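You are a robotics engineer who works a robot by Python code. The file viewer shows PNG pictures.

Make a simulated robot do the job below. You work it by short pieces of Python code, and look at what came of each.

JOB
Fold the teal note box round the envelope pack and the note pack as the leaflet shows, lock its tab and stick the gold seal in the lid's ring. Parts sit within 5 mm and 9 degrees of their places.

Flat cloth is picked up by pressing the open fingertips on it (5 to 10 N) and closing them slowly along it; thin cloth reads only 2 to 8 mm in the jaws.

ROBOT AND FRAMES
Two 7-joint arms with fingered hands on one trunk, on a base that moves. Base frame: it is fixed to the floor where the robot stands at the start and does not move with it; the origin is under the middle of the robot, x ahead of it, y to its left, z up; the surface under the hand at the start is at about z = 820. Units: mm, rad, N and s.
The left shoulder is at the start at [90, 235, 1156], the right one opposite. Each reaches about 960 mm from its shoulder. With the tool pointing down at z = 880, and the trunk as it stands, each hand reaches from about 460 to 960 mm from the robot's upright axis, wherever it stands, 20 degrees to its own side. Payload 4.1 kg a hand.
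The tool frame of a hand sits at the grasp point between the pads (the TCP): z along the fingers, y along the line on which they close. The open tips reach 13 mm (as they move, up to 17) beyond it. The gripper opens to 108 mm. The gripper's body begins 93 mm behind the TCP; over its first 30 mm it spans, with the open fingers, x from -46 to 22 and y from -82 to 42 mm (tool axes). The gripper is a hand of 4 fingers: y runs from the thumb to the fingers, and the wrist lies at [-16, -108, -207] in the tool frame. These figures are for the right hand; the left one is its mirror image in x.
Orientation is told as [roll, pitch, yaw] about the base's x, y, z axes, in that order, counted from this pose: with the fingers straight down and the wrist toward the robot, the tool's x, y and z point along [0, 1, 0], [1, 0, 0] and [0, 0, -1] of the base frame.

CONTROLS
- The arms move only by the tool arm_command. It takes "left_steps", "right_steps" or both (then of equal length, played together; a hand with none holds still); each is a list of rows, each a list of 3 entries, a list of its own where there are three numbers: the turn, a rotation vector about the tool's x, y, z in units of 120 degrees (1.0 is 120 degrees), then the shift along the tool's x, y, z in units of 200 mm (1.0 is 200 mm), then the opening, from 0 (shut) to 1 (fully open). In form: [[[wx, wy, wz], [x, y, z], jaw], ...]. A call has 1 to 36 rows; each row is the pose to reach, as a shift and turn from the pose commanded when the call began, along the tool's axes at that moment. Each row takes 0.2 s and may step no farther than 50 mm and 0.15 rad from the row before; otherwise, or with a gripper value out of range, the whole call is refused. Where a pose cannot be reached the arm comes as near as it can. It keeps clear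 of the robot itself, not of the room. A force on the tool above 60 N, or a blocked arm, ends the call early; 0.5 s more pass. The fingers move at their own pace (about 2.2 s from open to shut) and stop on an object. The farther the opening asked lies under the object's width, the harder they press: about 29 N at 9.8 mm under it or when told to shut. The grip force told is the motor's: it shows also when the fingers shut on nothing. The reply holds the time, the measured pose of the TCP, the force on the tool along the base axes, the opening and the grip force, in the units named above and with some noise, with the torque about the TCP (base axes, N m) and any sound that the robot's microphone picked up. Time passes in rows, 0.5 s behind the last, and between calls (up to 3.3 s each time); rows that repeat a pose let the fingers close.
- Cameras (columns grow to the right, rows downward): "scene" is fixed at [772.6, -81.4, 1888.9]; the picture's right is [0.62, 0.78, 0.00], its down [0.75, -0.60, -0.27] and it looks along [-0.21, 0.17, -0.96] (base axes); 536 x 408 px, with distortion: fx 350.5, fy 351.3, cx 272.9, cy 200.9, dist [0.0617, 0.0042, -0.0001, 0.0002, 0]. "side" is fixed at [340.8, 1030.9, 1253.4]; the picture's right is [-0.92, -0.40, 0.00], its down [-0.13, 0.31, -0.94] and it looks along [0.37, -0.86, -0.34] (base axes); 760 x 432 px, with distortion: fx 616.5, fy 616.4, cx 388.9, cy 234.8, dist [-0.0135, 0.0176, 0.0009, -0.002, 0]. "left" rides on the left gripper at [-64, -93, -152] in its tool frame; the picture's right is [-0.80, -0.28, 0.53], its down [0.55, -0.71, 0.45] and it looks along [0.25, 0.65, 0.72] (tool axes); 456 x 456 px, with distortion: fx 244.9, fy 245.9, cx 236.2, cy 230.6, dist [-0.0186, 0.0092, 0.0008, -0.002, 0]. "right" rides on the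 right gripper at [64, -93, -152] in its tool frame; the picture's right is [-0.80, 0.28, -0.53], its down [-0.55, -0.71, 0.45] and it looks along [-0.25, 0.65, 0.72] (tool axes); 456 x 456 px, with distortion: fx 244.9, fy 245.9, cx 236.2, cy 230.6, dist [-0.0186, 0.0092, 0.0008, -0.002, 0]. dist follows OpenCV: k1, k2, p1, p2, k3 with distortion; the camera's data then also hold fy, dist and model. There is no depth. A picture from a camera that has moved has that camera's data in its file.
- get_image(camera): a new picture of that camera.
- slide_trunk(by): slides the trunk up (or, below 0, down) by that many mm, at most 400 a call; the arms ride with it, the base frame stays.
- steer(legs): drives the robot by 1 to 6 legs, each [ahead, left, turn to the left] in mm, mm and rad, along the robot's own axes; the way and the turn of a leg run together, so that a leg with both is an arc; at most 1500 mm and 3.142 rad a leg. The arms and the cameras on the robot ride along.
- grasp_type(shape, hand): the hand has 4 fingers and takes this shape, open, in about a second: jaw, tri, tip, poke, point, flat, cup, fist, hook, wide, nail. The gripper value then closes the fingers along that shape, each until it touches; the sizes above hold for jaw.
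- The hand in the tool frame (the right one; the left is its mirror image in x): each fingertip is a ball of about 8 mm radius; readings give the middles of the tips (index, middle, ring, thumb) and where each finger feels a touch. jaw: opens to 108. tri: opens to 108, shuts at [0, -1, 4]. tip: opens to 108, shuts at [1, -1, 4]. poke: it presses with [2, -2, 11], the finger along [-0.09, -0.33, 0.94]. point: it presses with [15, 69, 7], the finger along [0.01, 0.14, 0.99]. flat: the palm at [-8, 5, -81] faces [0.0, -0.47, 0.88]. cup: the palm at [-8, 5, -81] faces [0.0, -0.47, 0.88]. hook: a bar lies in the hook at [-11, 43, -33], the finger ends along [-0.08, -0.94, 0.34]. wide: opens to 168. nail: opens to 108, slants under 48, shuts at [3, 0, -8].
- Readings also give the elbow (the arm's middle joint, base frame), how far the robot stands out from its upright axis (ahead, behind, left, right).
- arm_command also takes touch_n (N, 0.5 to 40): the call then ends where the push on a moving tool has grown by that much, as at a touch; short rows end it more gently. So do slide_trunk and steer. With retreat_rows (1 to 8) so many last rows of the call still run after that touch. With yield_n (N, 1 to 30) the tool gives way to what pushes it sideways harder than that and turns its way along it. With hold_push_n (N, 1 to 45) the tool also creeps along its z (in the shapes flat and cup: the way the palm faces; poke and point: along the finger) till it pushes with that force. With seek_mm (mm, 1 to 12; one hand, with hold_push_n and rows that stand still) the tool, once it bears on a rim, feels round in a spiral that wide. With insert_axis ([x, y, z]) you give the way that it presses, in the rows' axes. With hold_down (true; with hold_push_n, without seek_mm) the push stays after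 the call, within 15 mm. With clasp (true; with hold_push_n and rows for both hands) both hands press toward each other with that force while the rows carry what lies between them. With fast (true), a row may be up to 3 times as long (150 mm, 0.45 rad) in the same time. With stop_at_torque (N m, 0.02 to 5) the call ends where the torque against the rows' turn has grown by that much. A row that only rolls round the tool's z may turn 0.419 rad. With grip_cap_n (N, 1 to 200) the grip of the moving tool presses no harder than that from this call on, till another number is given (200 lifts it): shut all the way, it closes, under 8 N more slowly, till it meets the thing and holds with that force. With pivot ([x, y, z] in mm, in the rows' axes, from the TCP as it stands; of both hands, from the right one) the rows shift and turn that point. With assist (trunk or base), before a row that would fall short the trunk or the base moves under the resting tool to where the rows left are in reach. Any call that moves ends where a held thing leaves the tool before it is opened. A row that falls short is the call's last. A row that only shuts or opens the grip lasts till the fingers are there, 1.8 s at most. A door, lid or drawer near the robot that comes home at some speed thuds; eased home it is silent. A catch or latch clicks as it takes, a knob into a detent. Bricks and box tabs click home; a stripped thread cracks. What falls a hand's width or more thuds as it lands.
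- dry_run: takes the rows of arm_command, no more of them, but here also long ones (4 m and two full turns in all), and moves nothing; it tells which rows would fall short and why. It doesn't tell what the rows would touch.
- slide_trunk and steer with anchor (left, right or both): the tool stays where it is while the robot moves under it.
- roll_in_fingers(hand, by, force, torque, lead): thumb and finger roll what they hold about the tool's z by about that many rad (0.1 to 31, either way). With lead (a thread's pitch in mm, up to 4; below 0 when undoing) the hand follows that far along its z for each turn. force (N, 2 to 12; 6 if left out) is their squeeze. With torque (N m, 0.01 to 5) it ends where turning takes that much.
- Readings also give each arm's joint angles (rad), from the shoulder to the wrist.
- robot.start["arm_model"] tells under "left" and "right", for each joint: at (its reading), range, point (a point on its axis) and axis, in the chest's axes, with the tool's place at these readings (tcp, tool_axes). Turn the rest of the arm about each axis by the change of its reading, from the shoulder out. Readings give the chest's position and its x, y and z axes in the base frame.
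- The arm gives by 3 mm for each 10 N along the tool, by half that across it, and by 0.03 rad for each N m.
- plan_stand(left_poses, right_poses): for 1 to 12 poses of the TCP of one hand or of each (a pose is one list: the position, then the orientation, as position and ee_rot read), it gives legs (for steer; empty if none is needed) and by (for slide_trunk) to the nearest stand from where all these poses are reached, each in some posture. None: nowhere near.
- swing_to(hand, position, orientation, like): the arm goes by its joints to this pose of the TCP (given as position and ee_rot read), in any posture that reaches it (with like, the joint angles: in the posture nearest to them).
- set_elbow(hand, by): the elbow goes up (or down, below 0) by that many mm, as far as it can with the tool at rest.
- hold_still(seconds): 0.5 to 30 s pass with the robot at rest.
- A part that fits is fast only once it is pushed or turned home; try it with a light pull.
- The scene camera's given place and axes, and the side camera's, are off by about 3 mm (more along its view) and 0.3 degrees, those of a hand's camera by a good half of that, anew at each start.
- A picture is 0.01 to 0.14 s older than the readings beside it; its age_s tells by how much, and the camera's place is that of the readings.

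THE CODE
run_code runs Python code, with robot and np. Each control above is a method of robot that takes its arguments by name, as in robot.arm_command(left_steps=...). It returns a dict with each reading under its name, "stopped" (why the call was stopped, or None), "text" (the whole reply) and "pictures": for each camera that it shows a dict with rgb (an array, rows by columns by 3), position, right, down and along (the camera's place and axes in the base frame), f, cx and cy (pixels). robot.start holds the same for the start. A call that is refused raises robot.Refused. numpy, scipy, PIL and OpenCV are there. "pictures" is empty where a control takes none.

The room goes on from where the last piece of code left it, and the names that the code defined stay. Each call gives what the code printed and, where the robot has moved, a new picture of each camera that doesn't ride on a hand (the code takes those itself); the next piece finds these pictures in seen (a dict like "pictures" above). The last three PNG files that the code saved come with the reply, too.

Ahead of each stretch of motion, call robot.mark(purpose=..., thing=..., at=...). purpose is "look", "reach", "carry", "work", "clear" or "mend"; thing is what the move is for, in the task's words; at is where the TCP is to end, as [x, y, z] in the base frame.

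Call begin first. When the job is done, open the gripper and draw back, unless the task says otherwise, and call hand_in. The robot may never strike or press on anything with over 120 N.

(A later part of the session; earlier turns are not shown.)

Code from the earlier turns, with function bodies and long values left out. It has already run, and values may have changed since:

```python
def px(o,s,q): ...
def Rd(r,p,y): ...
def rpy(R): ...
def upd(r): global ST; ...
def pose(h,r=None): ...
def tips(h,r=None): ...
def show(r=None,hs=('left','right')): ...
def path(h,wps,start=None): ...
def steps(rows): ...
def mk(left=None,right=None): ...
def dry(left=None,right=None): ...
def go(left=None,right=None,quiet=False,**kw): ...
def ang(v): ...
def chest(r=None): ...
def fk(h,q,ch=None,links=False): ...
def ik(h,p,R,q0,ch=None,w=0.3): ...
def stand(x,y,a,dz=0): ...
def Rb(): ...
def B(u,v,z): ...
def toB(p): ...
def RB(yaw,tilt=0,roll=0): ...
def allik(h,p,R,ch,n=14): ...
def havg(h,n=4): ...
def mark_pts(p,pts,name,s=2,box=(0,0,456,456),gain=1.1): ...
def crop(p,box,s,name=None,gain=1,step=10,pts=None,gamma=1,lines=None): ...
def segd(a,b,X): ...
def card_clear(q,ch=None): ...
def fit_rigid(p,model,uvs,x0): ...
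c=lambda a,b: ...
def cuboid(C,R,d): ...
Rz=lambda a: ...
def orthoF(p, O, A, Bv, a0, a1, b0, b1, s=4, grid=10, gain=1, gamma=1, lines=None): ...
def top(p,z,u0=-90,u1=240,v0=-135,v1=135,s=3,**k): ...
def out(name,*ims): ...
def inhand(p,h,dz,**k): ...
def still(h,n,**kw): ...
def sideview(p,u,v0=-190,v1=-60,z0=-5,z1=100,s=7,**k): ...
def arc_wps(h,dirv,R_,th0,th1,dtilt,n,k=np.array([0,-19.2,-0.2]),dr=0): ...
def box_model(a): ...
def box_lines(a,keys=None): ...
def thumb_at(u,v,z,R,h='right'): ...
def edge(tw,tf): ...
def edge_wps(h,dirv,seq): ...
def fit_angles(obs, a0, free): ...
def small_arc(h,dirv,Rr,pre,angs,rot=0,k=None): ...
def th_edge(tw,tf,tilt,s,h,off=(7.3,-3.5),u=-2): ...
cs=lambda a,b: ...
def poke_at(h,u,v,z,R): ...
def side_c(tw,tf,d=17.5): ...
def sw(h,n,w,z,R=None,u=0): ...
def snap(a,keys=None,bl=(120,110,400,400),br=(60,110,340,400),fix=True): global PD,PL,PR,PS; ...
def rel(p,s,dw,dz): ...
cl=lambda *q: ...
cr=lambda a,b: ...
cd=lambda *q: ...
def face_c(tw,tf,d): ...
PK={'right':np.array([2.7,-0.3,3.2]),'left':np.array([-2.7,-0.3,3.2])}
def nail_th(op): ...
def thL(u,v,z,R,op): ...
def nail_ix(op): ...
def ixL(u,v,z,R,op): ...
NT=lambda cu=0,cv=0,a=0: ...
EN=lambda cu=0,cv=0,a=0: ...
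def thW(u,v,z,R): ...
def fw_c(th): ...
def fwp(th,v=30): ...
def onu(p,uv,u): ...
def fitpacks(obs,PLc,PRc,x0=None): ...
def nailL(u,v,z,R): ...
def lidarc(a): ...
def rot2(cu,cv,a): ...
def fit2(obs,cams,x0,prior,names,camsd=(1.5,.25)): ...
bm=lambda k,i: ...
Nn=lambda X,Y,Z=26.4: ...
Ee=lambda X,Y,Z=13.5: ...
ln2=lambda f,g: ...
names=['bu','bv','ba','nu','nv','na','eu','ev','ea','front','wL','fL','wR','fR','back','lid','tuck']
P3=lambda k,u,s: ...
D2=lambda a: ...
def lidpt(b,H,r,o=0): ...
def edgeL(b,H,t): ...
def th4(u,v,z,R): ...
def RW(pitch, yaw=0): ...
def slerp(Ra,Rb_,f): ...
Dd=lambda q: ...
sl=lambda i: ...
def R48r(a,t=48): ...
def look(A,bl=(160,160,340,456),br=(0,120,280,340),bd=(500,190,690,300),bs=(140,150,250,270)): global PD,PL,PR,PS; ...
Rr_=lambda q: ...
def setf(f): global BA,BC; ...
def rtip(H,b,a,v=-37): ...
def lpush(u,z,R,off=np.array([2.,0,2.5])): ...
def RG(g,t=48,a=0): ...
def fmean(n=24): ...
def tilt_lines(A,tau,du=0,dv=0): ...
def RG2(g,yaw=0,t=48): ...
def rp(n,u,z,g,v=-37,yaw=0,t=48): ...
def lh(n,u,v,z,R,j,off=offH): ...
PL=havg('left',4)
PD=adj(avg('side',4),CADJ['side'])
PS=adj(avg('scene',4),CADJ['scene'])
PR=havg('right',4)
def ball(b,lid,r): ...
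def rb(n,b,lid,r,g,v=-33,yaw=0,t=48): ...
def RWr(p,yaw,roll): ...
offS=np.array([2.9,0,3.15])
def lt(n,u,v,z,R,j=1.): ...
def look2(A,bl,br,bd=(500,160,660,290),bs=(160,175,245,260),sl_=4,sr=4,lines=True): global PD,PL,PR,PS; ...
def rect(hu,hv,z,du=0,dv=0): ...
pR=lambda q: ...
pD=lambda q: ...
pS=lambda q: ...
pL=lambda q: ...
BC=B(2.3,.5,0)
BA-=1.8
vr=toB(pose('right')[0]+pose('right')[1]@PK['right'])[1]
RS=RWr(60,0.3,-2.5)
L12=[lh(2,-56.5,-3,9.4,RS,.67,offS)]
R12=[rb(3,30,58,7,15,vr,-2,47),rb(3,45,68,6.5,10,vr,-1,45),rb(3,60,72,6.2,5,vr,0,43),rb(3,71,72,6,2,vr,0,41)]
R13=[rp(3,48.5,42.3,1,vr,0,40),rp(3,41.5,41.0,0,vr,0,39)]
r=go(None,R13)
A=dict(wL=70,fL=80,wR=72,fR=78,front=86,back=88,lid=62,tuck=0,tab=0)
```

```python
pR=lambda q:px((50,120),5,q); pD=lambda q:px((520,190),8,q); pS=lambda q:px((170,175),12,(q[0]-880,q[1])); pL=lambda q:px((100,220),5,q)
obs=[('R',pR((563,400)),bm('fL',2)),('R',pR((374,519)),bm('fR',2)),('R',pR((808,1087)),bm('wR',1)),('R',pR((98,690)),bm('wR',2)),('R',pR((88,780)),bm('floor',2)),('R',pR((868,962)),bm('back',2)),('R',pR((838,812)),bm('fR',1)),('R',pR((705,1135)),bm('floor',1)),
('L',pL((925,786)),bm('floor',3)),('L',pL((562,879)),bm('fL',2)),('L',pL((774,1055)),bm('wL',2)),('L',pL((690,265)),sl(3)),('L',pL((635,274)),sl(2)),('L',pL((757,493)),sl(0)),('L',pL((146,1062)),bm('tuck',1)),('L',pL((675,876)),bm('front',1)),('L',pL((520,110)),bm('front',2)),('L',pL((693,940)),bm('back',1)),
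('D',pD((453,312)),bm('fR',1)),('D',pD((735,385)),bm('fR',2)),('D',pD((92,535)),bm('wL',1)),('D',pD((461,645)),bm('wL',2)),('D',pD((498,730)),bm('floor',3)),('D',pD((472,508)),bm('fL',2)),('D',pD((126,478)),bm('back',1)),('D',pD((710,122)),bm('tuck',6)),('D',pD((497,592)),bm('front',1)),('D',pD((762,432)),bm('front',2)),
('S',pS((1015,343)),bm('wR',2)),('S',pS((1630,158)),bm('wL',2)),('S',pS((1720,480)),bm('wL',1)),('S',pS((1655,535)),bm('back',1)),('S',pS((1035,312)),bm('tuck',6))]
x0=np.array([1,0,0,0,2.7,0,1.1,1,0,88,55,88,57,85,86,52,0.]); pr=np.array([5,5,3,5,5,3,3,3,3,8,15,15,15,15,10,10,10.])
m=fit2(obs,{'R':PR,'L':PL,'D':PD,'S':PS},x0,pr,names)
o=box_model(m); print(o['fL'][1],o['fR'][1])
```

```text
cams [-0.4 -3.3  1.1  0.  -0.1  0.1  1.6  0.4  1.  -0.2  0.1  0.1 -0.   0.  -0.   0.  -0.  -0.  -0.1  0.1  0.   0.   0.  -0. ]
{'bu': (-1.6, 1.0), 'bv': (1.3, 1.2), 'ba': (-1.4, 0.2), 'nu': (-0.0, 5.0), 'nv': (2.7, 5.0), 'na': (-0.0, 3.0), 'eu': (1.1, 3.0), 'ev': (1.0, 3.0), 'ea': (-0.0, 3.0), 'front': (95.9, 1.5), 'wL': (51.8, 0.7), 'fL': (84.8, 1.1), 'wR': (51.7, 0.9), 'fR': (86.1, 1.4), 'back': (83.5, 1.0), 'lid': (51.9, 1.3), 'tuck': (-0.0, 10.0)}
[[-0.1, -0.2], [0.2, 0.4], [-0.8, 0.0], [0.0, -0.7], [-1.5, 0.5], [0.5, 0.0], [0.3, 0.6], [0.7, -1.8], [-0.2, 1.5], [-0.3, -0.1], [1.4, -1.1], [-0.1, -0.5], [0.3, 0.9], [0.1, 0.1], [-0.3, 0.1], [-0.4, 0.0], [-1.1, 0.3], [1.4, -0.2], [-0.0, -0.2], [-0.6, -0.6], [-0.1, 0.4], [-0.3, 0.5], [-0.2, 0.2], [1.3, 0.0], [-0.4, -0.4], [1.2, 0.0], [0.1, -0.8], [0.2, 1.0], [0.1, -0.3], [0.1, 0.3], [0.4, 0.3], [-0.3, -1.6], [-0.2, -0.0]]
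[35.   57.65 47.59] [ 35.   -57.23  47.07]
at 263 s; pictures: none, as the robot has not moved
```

```python
BC=B(m['bu'],m['bv'],0); BA+=m['ba']; BCb=BC.copy(); BCa=BC.copy(); BAa=BAb=BA
print(np.round([toB(t) for t in tips('left')[[0,3]]],1), np.round(toB(tips('right')[0]),1))
pr_,Rr_=pose('right')
R14=[(4,pr_+Rb()@[-4.5,0,-0.3],None,None)]
robot.mark(purpose='work',thing='lid of the note box: fold it over',at=R14[-1][1].tolist())
r=go(None,R14); show(r,['left'])
print(np.round([toB(t) for t in tips('left')[[0,3]]],1), np.round(toB(tips('right')[0]),1))
A=dict(wL=44,fL=105,wR=44,fR=105,front=95,back=89,lid=65,tuck=0,tab=0)
look2(A,(110,220,300,456),(20,130,300,370),sl_=3,sr=4)
```

```text
[[-54.4 -48.6   9.1]
 [-55.8  38.3  11.3]] [ 47.4 -32.1  44.2]
t 264.1 stopped: None
right [ 471.2 -111.   866.6] [ -0.17 -39.19  70.3 ] F [2.5, -0.1, 4.2] T [0.02, 0.01, -0.01] open 0.1 grip 0.1 poke
   tips [[2.2, -0.9, 3.5], [-9.8, -3.7, -50.8], [-27.3, -6.7, -58.7], [5.9, -3.1, -44.7]] q [0.695, 0.442, -0.36, 1.525, 1.679, -1.049, -0.913] elb [80.4, -394.5, 900.9]
  > left_touch: [[5.5, 48.1, 11.6], -, -, -]
  > right_touch: [[4.4, -2.4, 7.4], -, -, -]
  > right joints allow a turn about the tool's z of: [2.618, -2.443]
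t 264.1 stopped: None
left [385.5 -47.2 830.8] [  59.99   -2.12 -109.78] F [-2.5, 1.1, 0.2] T [0.04, -0.01, -0.09] open 73.2 grip 0.2 nail
   tips [[0.0, 43.3, 4.3], [9.7, -3.8, -50.6], [27.1, -7.1, -59.2], [5.3, -43.5, 2.6]] q [0.761, 0.883, -1.344, 2.061, -0.208, -0.473, 0.066] elb [193.5, 442.7, 977.1]
  > left_touch: [[5.5, 48.1, 11.6], -, -, -]
  > right_touch: [[4.4, -2.4, 7.4], -, -, -]
  > right joints allow a turn about the tool's z of: [2.618, -2.443]
[[-54.5 -48.5   9. ]
 [-55.7  38.4  11.2]] [ 41.4 -32.   42. ]
at 264 s; pictures: scene, side, a.png, b.png
```

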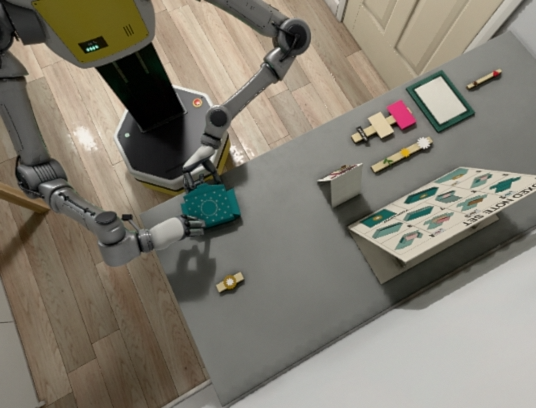

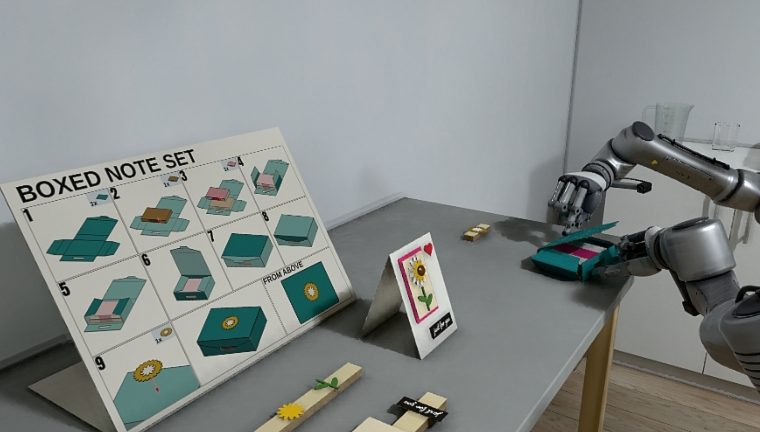

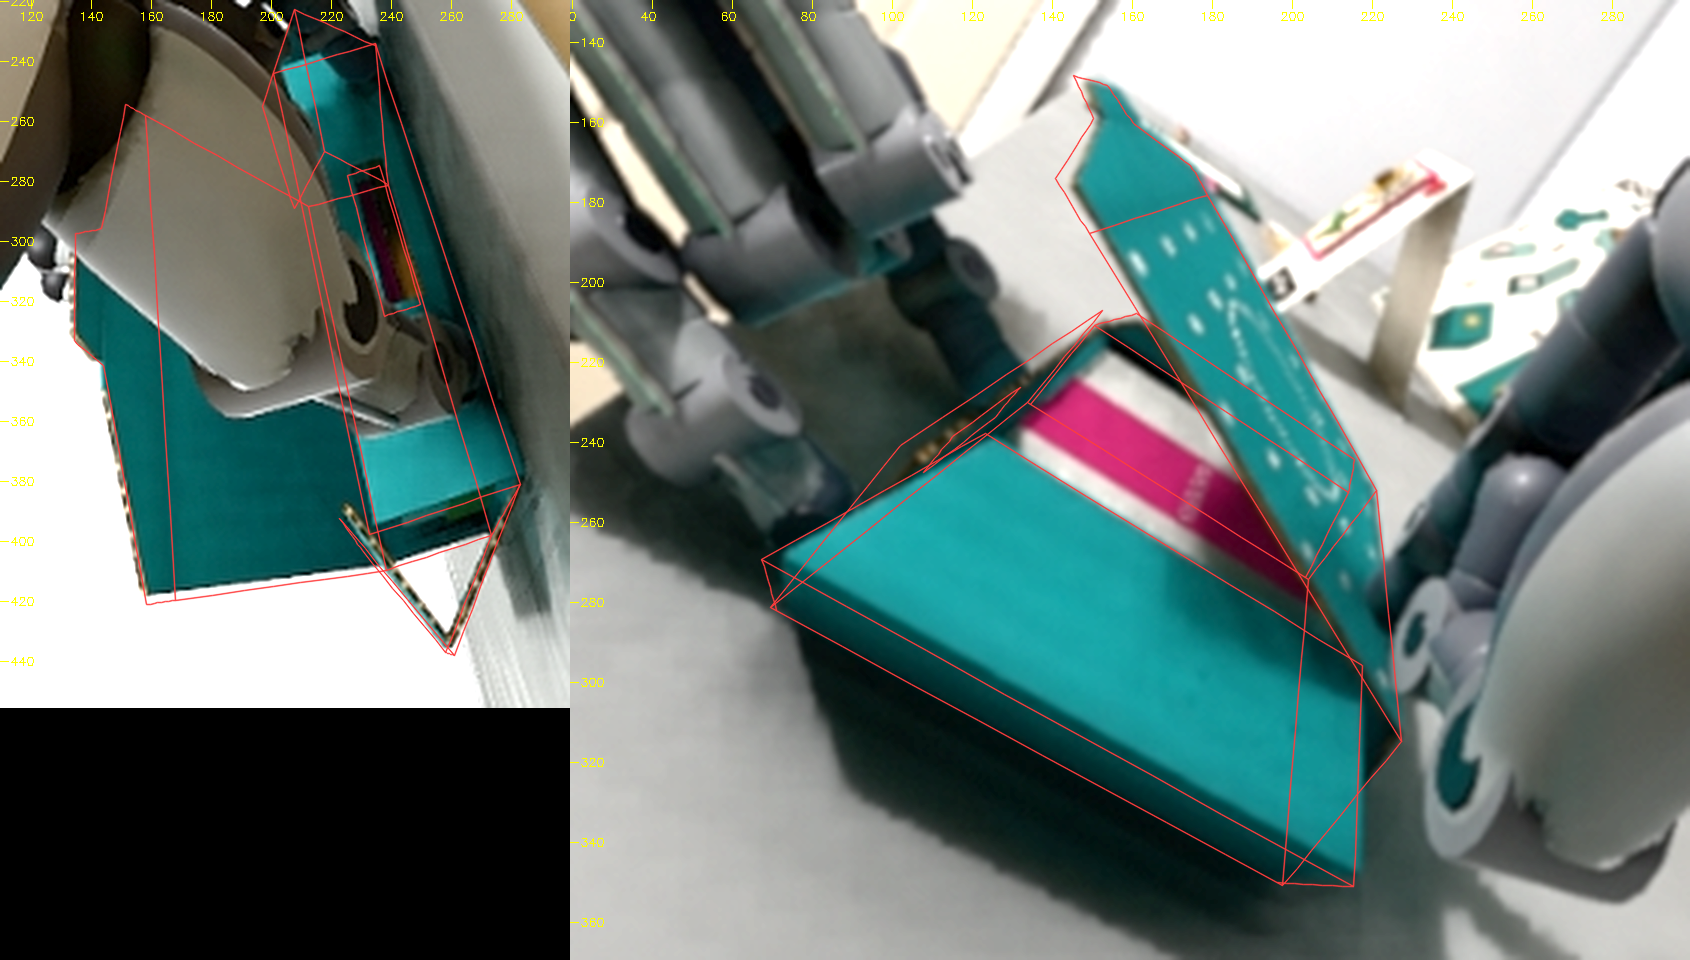

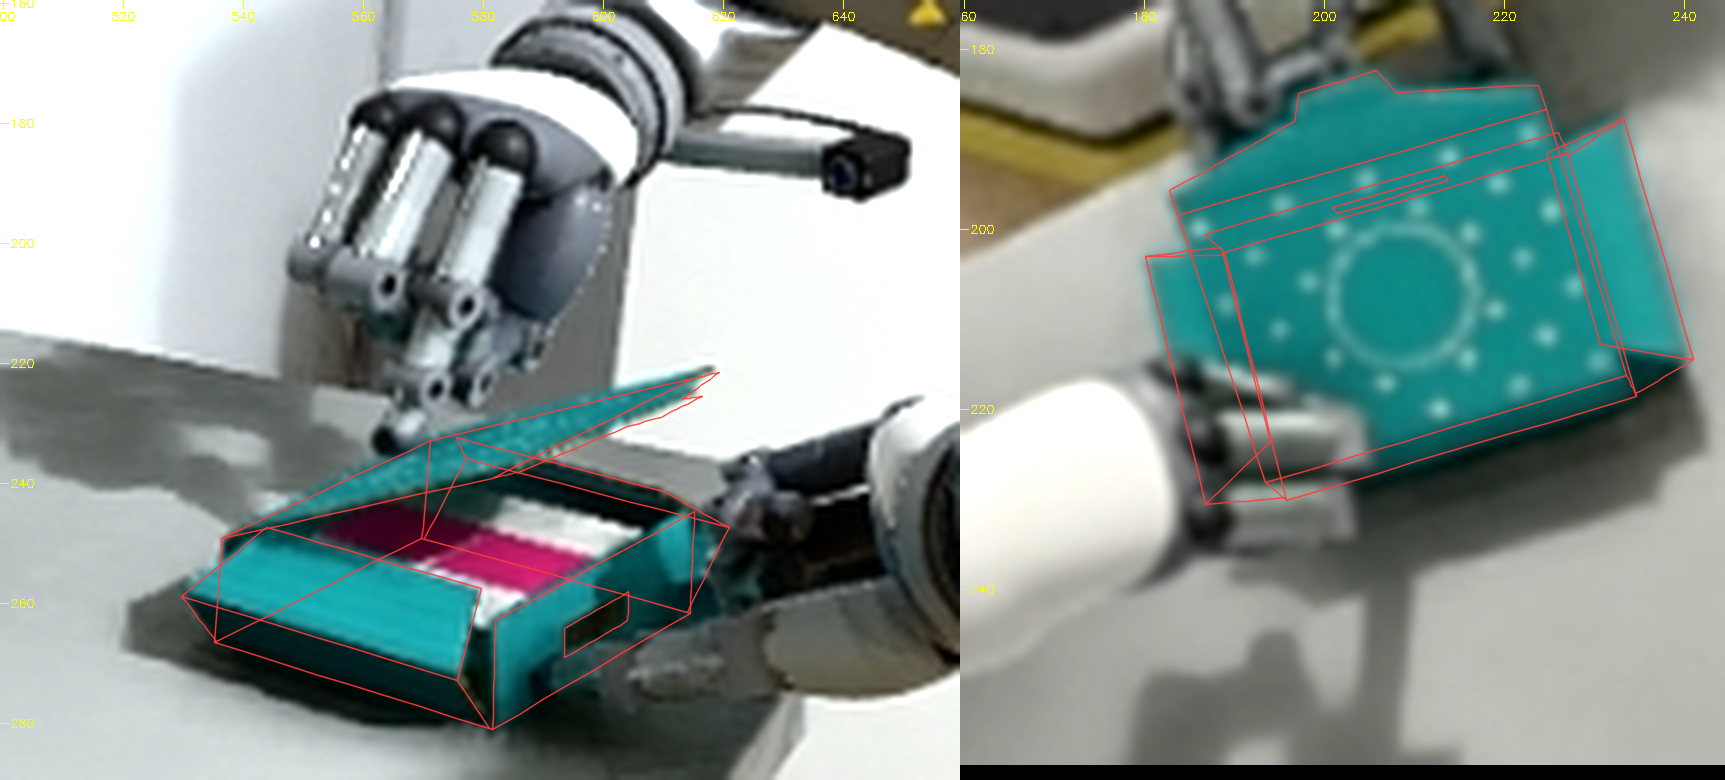

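```python
pl,Rl=pose('left')
cand={'midPIP':[11.3,31.84,-35.88],'ringPIP':[29.5,29,-43],'midDIP':[10.5,5,-33],'ringDIP':[28,3,-41],'midtip':[9.7,-3.8,-50.6],'ringtip':[27.1,-7.1,-59.2]}
pts=[pl+Rl@np.array(v) for v in cand.values()]
for k,q in zip(cand,pts): b_=toB(q); print(k,np.round(b_,1),'radius',round(float(np.hypot(b_[0]-46,b_[2]-33)),1))
out('a.png',crop(PR,(20,120,200,270),7,None,1.5,10,pts=pts),crop(PS,(175,165,225,215),14,None,1.8,10,pts=pts))
```

```text
midPIP [-83.9 -36.7  38.4] radius 130.0
ringPIP [-81.1 -33.1  57.6] radius 129.5
midDIP [-82.6 -10.   35.3] radius 128.6
ringDIP [-80.8  -7.2  54.3] radius 128.6
midtip [-98.5  -1.3  43. ] radius 144.8
ringtip [-97.3   2.7  62.3] radius 146.3
at 264 s; pictures: a.png
```

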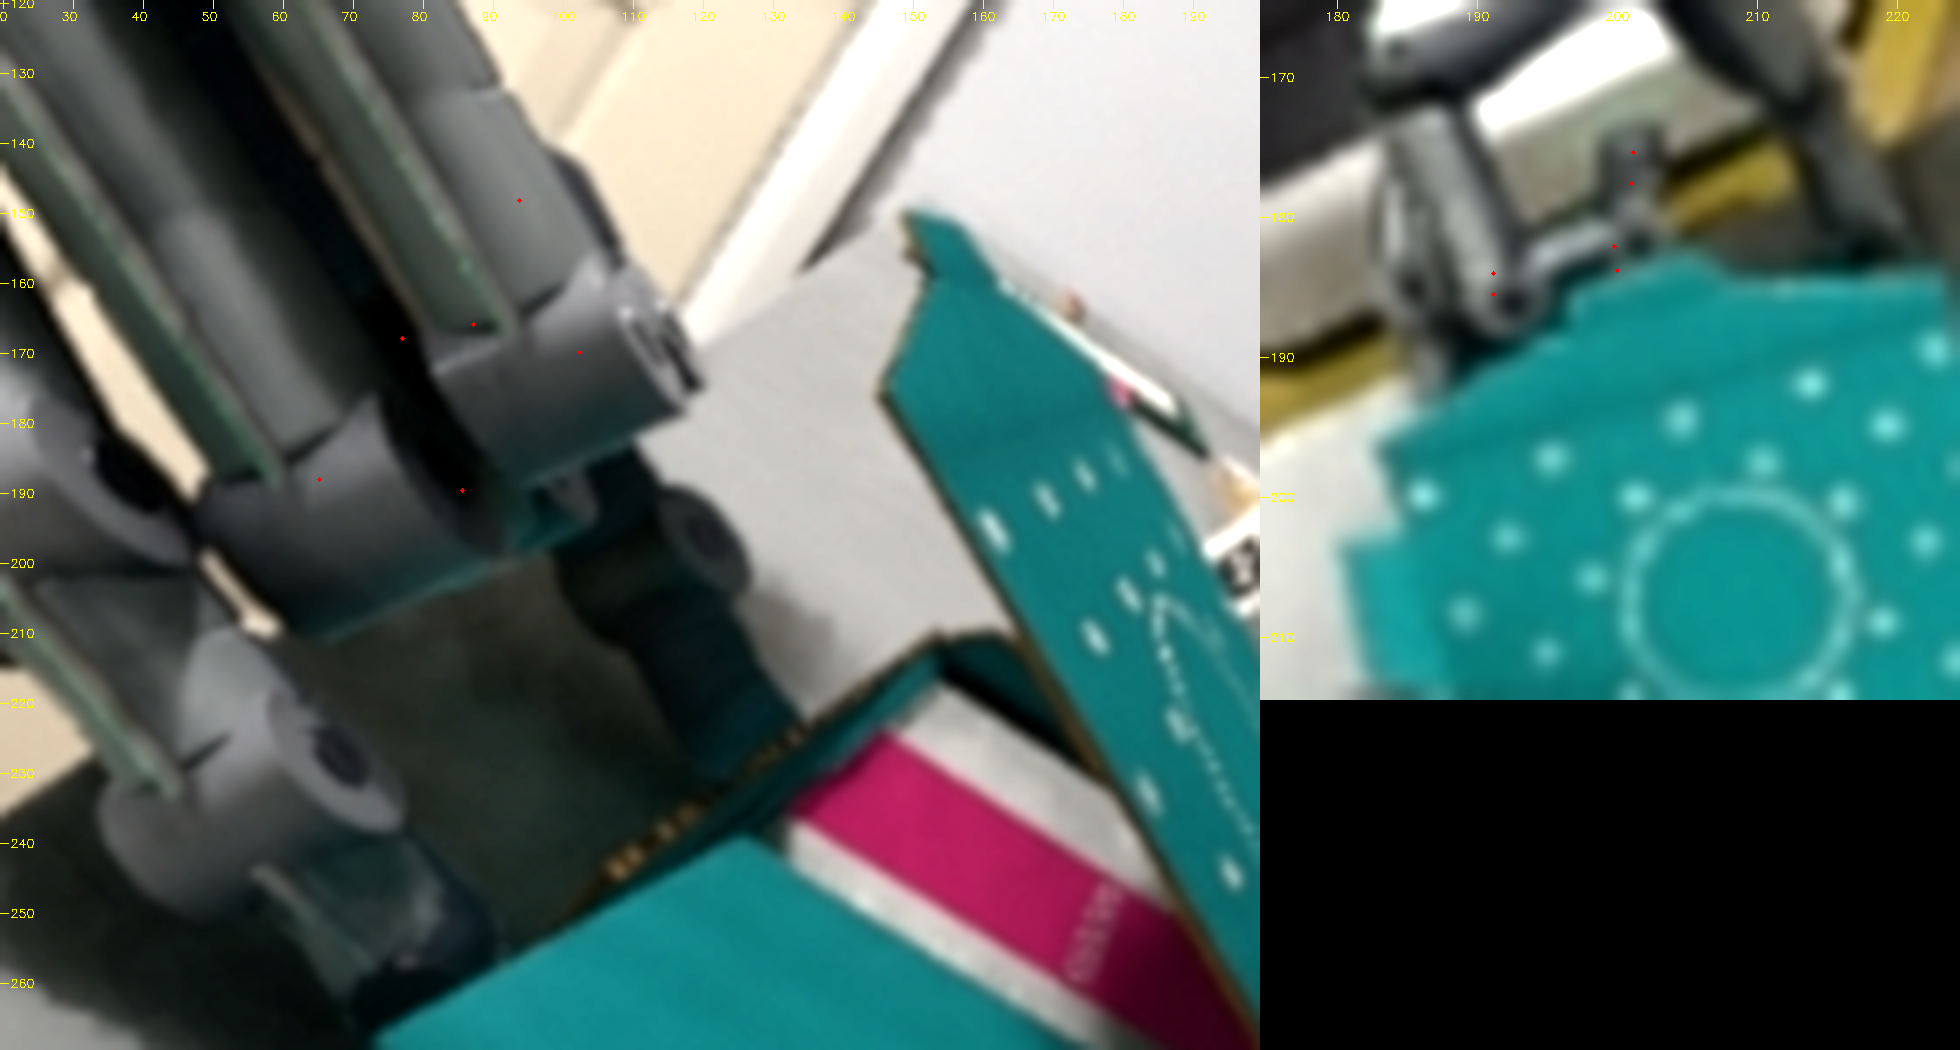

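```python
RS2=RWr(73,0.0,-3.0)
print([np.round((RS2@(np.array(t)-offS))@Rb(),1) for t in ([0.6,43.7,4.0],[4.9,-44.2,2.8])])
cur=toB(pl+Rl@offS); print(cur)
L15=[lh(5,cur[0]-0.6,cur[1],cur[2]-0.2,RS2,.67,offS)]
pr_,Rr_=pose('right')
R15=[(3,pr_+Rb()@[-1.5,0,0],None,None),(5,pr_+Rb()@[-13,0,0.8],None,None)]
dry(L15,R15)
robot.mark(purpose='work',thing='lid of the note box: fold it over',at=R15[-1][1].tolist())
r=go(L15,R15)
print(np.round([toB(t) for t in tips('left')[[0,3]]],1), np.round(toB(tips('right')[0]),1))
A=dict(wL=41,fL=115,wR=41,fR=115,front=92,back=90,lid=79,tuck=0,tab=0)
look2(A,(110,200,320,456),(60,150,280,370),sl_=3,sr=4)
```

```text
[array([  0.1, -43.8,  -0.2]), array([ 0.3, 44.2, -0.3])]
[-55.2   -5.12  10.44]
{'left_steps': (8, array([0.32, 0.06])), 'right_steps': (8, array([3.23, 0.  ]))}
every row is in reach
left fingertips at the last pose, as now bent (base frame): [[373.0, -89.0, 831.0], [346.0, -25.0, 853.0], [344.0, -19.0, 872.0], [406.0, -7.0, 831.0]]
right fingertips at the last pose, as now bent (base frame): [[458.0, -105.0, 862.0], [455.0, -143.0, 901.0], [470.0, -156.0, 906.0], [443.0, -133.0, 897.0]]
t 266.3 stopped: None
left [385.6 -46.  828.8] [  72.82   -3.15 -111.33] F [-1.4, 1.6, -0.6] T [-0.02, 0.02, -0.03] open 74.4 grip 0.0 nail
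   tips [[0.0, 43.3, 4.3], [9.7, -3.8, -50.6], [27.1, -7.1, -59.2], [4.9, -44.8, 2.8]] q [0.497, 0.782, -1.119, 1.962, -0.525, -0.305, 0.003] elb [132.4, 444.2, 903.5]
right [ 459.5 -107.3  865.4] [ -0.11 -39.02  70.36] F [-0.8, -0.8, 1.2] T [-0.02, 0.02, 0.0] open 0.1 grip 0.0 poke
   tips [[1.9, 1.1, 2.8], [-9.8, -3.7, -50.8], [-27.3, -6.7, -58.7], [5.9, -3.1, -44.7]] q [0.667, 0.45, -0.368, 1.583, 1.66, -1.037, -0.878] elb [68.5, -393.0, 895.4]
  > left_touch: [[6.6, 47.7, 12.4], -, -, -]
  > right_touch: [[3.5, -3.3, 8.1], -, -, -]
  > left joints allow a turn about the tool's z of: [3.491, -1.222]
  > right joints allow a turn about the tool's z of: [2.618, -2.443]
[[-55.6 -47.4   8.6]
 [-55.6  40.8   8.9]] [ 29.5 -31.7  42.6]
at 266 s; pictures: scene, side, a.png, b.png
```

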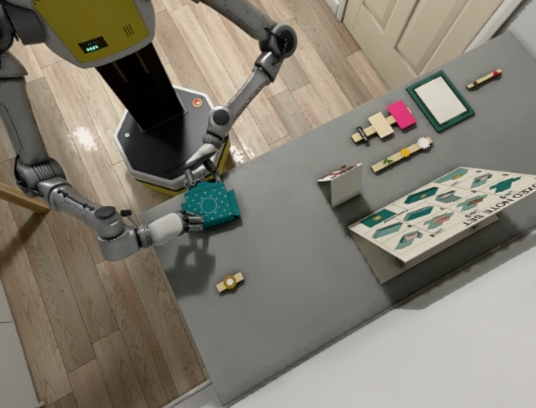

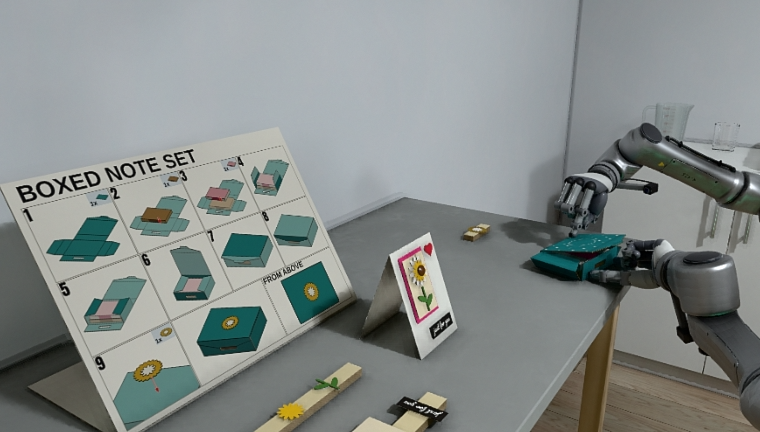

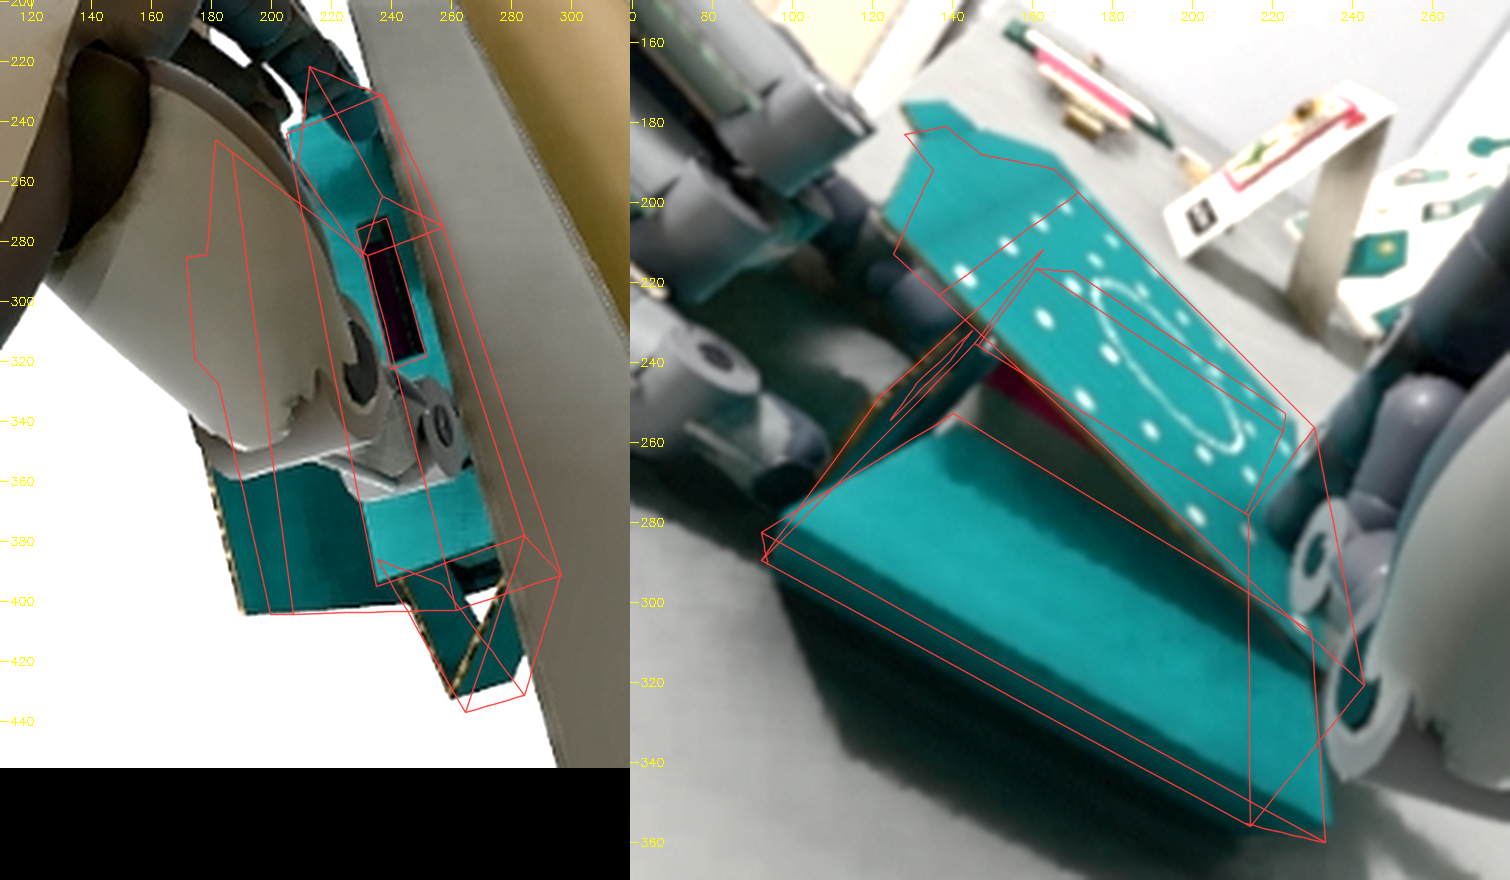

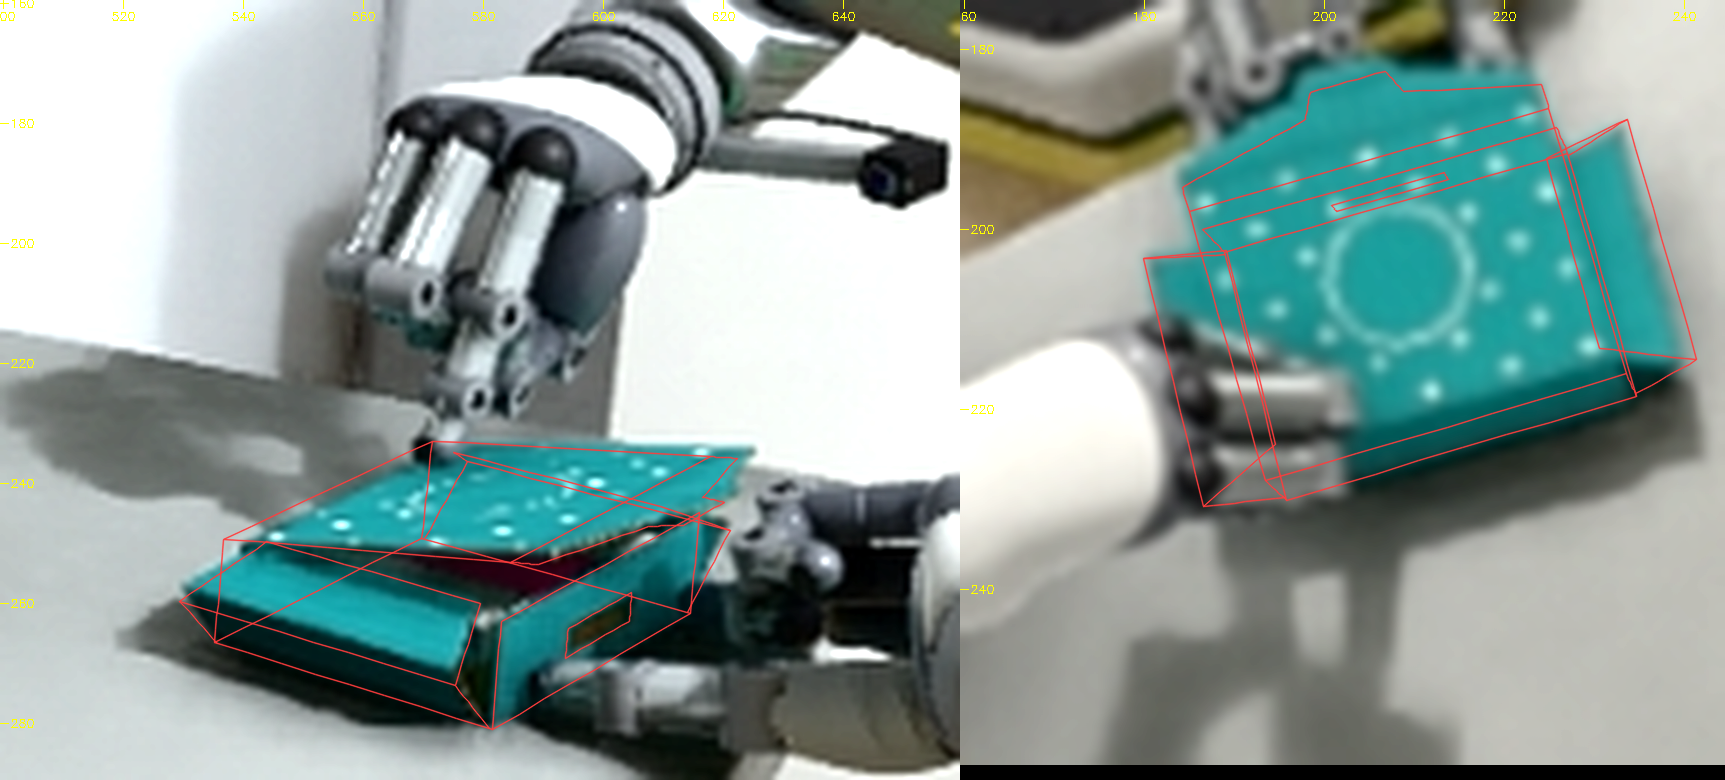

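```python
pr_,Rr_=pose('right')
R16=[(3,pr_+Rb()@[-17.5,0,1.7],None,None),(4,pr_+Rb()@[-40,0,2.6],None,None),(3,pr_+Rb()@[-35.5,0,2.0],None,None)]
robot.mark(purpose='work',thing='lid of the note box: fold it over',at=R16[-1][1].tolist())
r=go(None,R16); show(r,['left'])
print(np.round([toB(t) for t in tips('left')[[0,3]]],1), np.round(toB(tips('right')[0]),1))
A=dict(wL=45,fL=113,wR=45,fR=113,front=92,back=90,lid=84,tuck=0,tab=0)
look2(A,(150,200,320,456),(100,170,330,400),sl_=3,sr=4)
```

```text
t 269.3 stopped: None
right [426.9 -93.2 867.8] [ -0.11 -39.02  70.36] F [0.2, -0.4, 0.7] T [0.0, 0.01, -0.02] open 0.1 grip 0.0 poke
   tips [[3.2, -1.2, 2.5], [-9.8, -3.7, -50.8], [-27.3, -6.7, -58.7], [5.9, -4.5, -44.1]] q [0.597, 0.468, -0.389, 1.73, 1.602, -1.0, -0.791] elb [44.6, -404.9, 880.0]
  > left_touch: [[6.1, 48.2, 12.8], -, -, -]
  > right_touch: [[2.9, -6.3, 7.5], -, -, -]
  > right joints allow a turn about the tool's z of: [2.269, -2.793]
t 269.3 stopped: None
left [385.6 -46.  828.8] [  72.82   -3.15 -111.33] F [0.2, -0.5, 0.1] T [0.04, 0.01, -0.02] open 73.6 grip 0.0 nail
   tips [[0.3, 43.5, 4.7], [9.7, -3.8, -50.6], [27.1, -7.1, -59.2], [5.3, -44.8, 2.7]] q [0.497, 0.782, -1.119, 1.96, -0.525, -0.305, 0.003] elb [130.3, 442.1, 902.6]
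  > left_touch: [[6.1, 48.2, 12.8], -, -, -]
  > right_touch: [[2.9, -6.3, 7.5], -, -, -]
  > right joints allow a turn about the tool's z of: [2.269, -2.793]
[[-55.1 -47.6   8.8]
 [-55.6  40.9   9.3]] [ -7.3 -32.5  43.8]
at 269 s; pictures: scene, side, a.png, b.png
```

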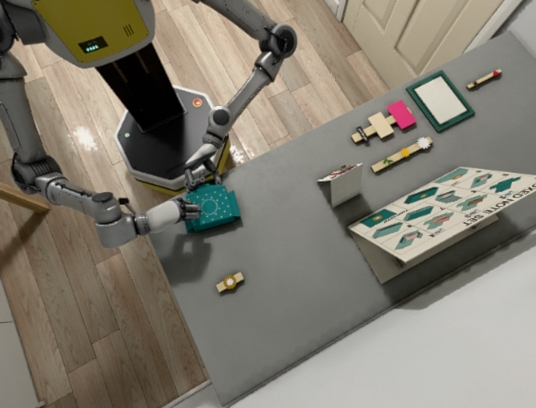

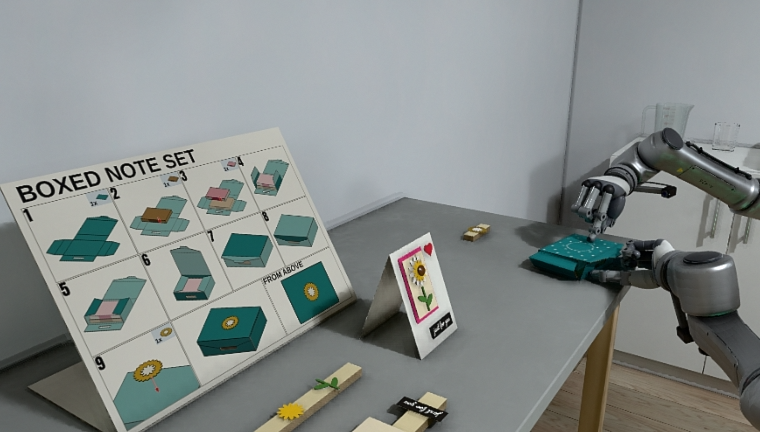

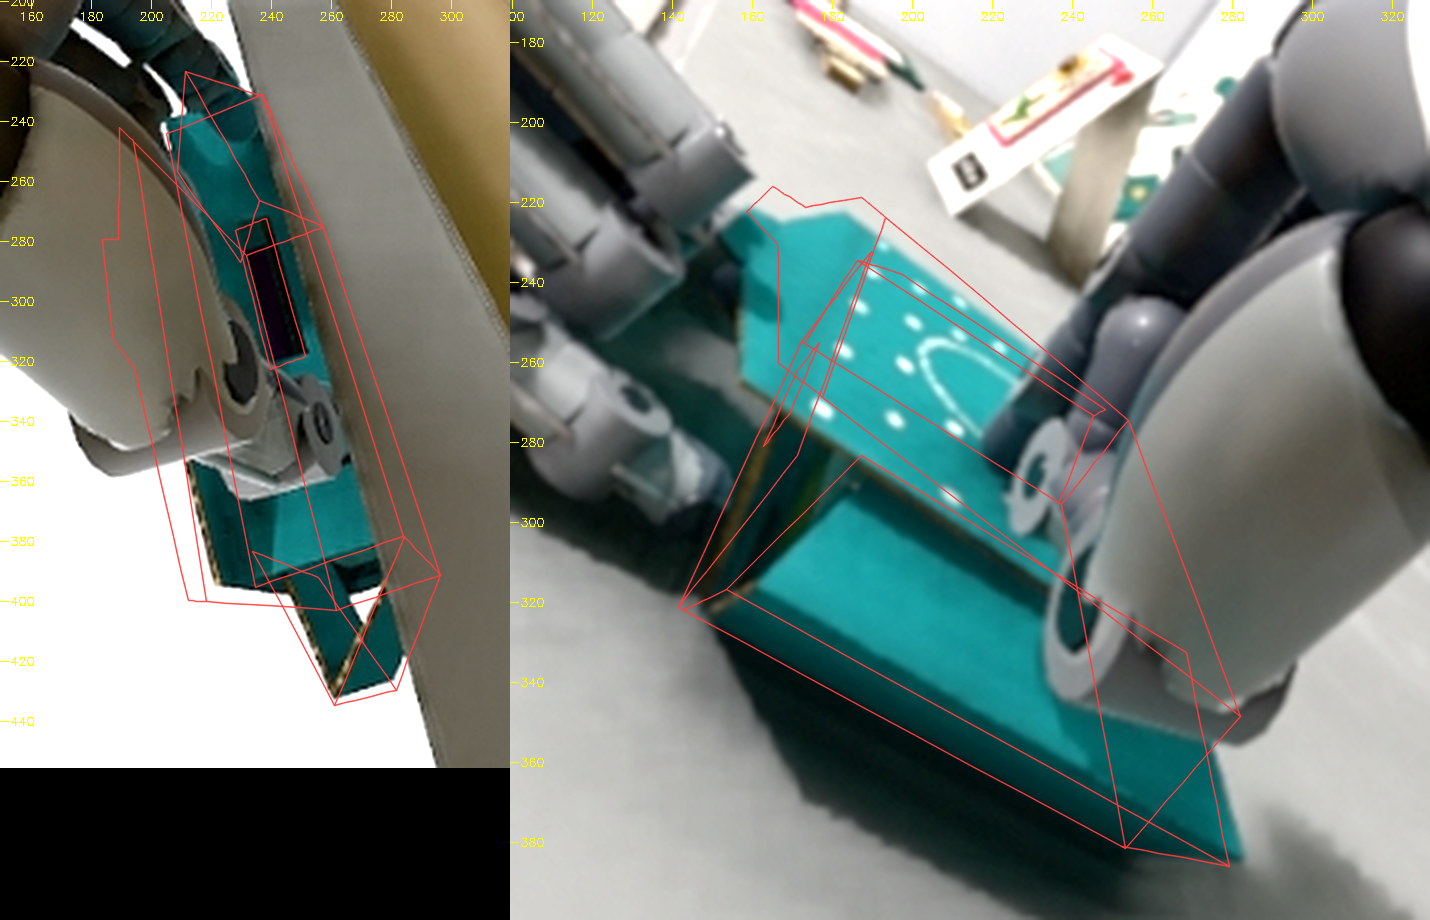

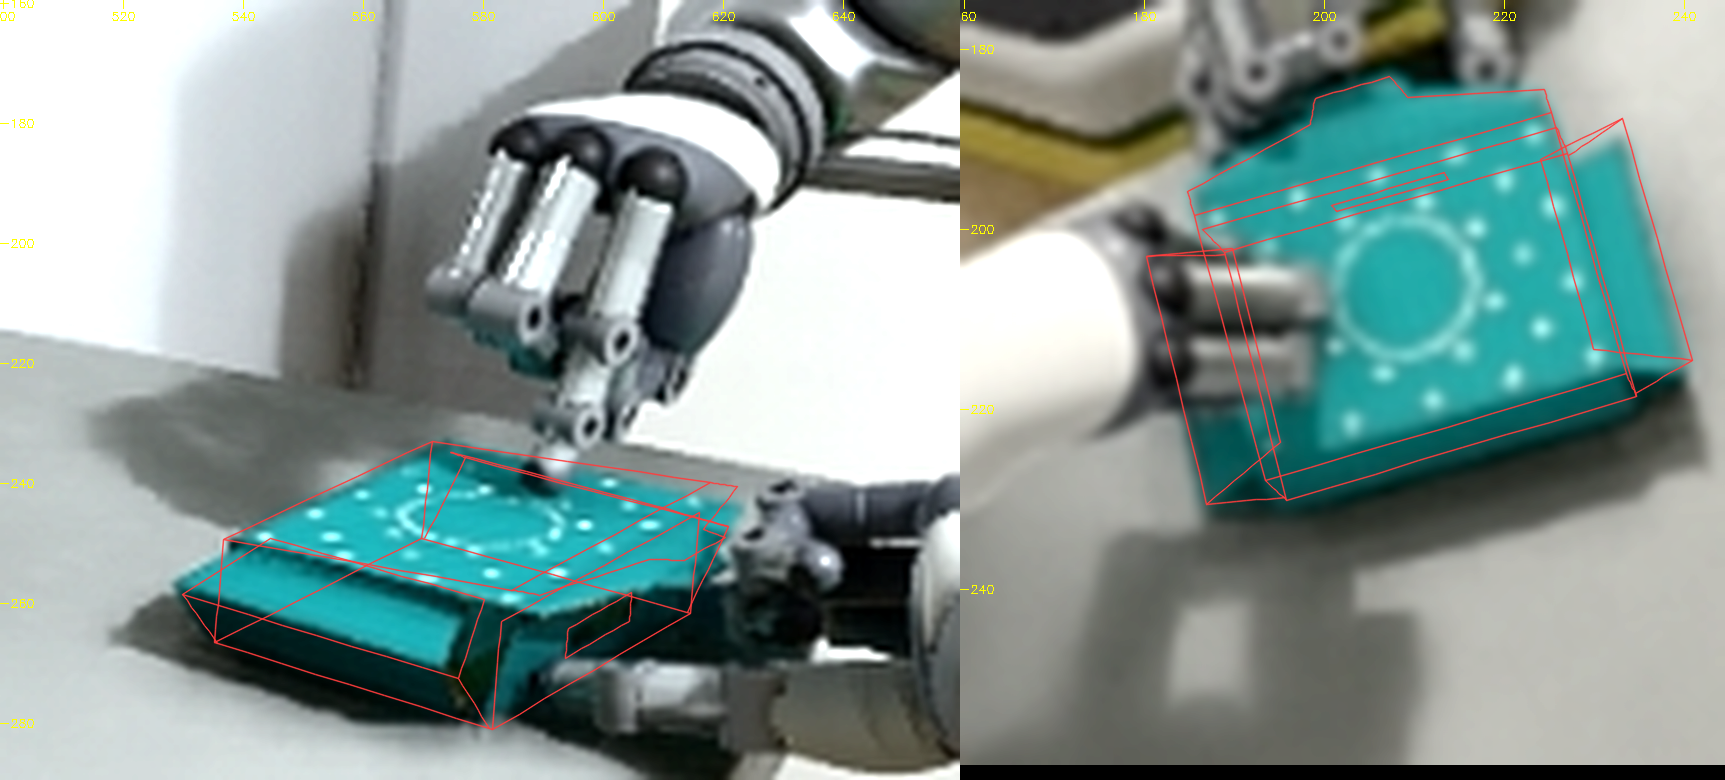

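```python
out('a.png',crop(PR,(130,200,300,400),6,None,2.2,10,gamma=.75))
out('b.png',crop(PD,(520,220,630,290),12,None,2.2,10,gamma=.75))
out('c.png',crop(PS,(170,175,245,250),12,None,1.7,10,gamma=.75),crop(PL,(190,225,300,445),4,None,2.2,10,gamma=.75))
```

```text
at 269 s; pictures: a.png, b.png, c.png
```

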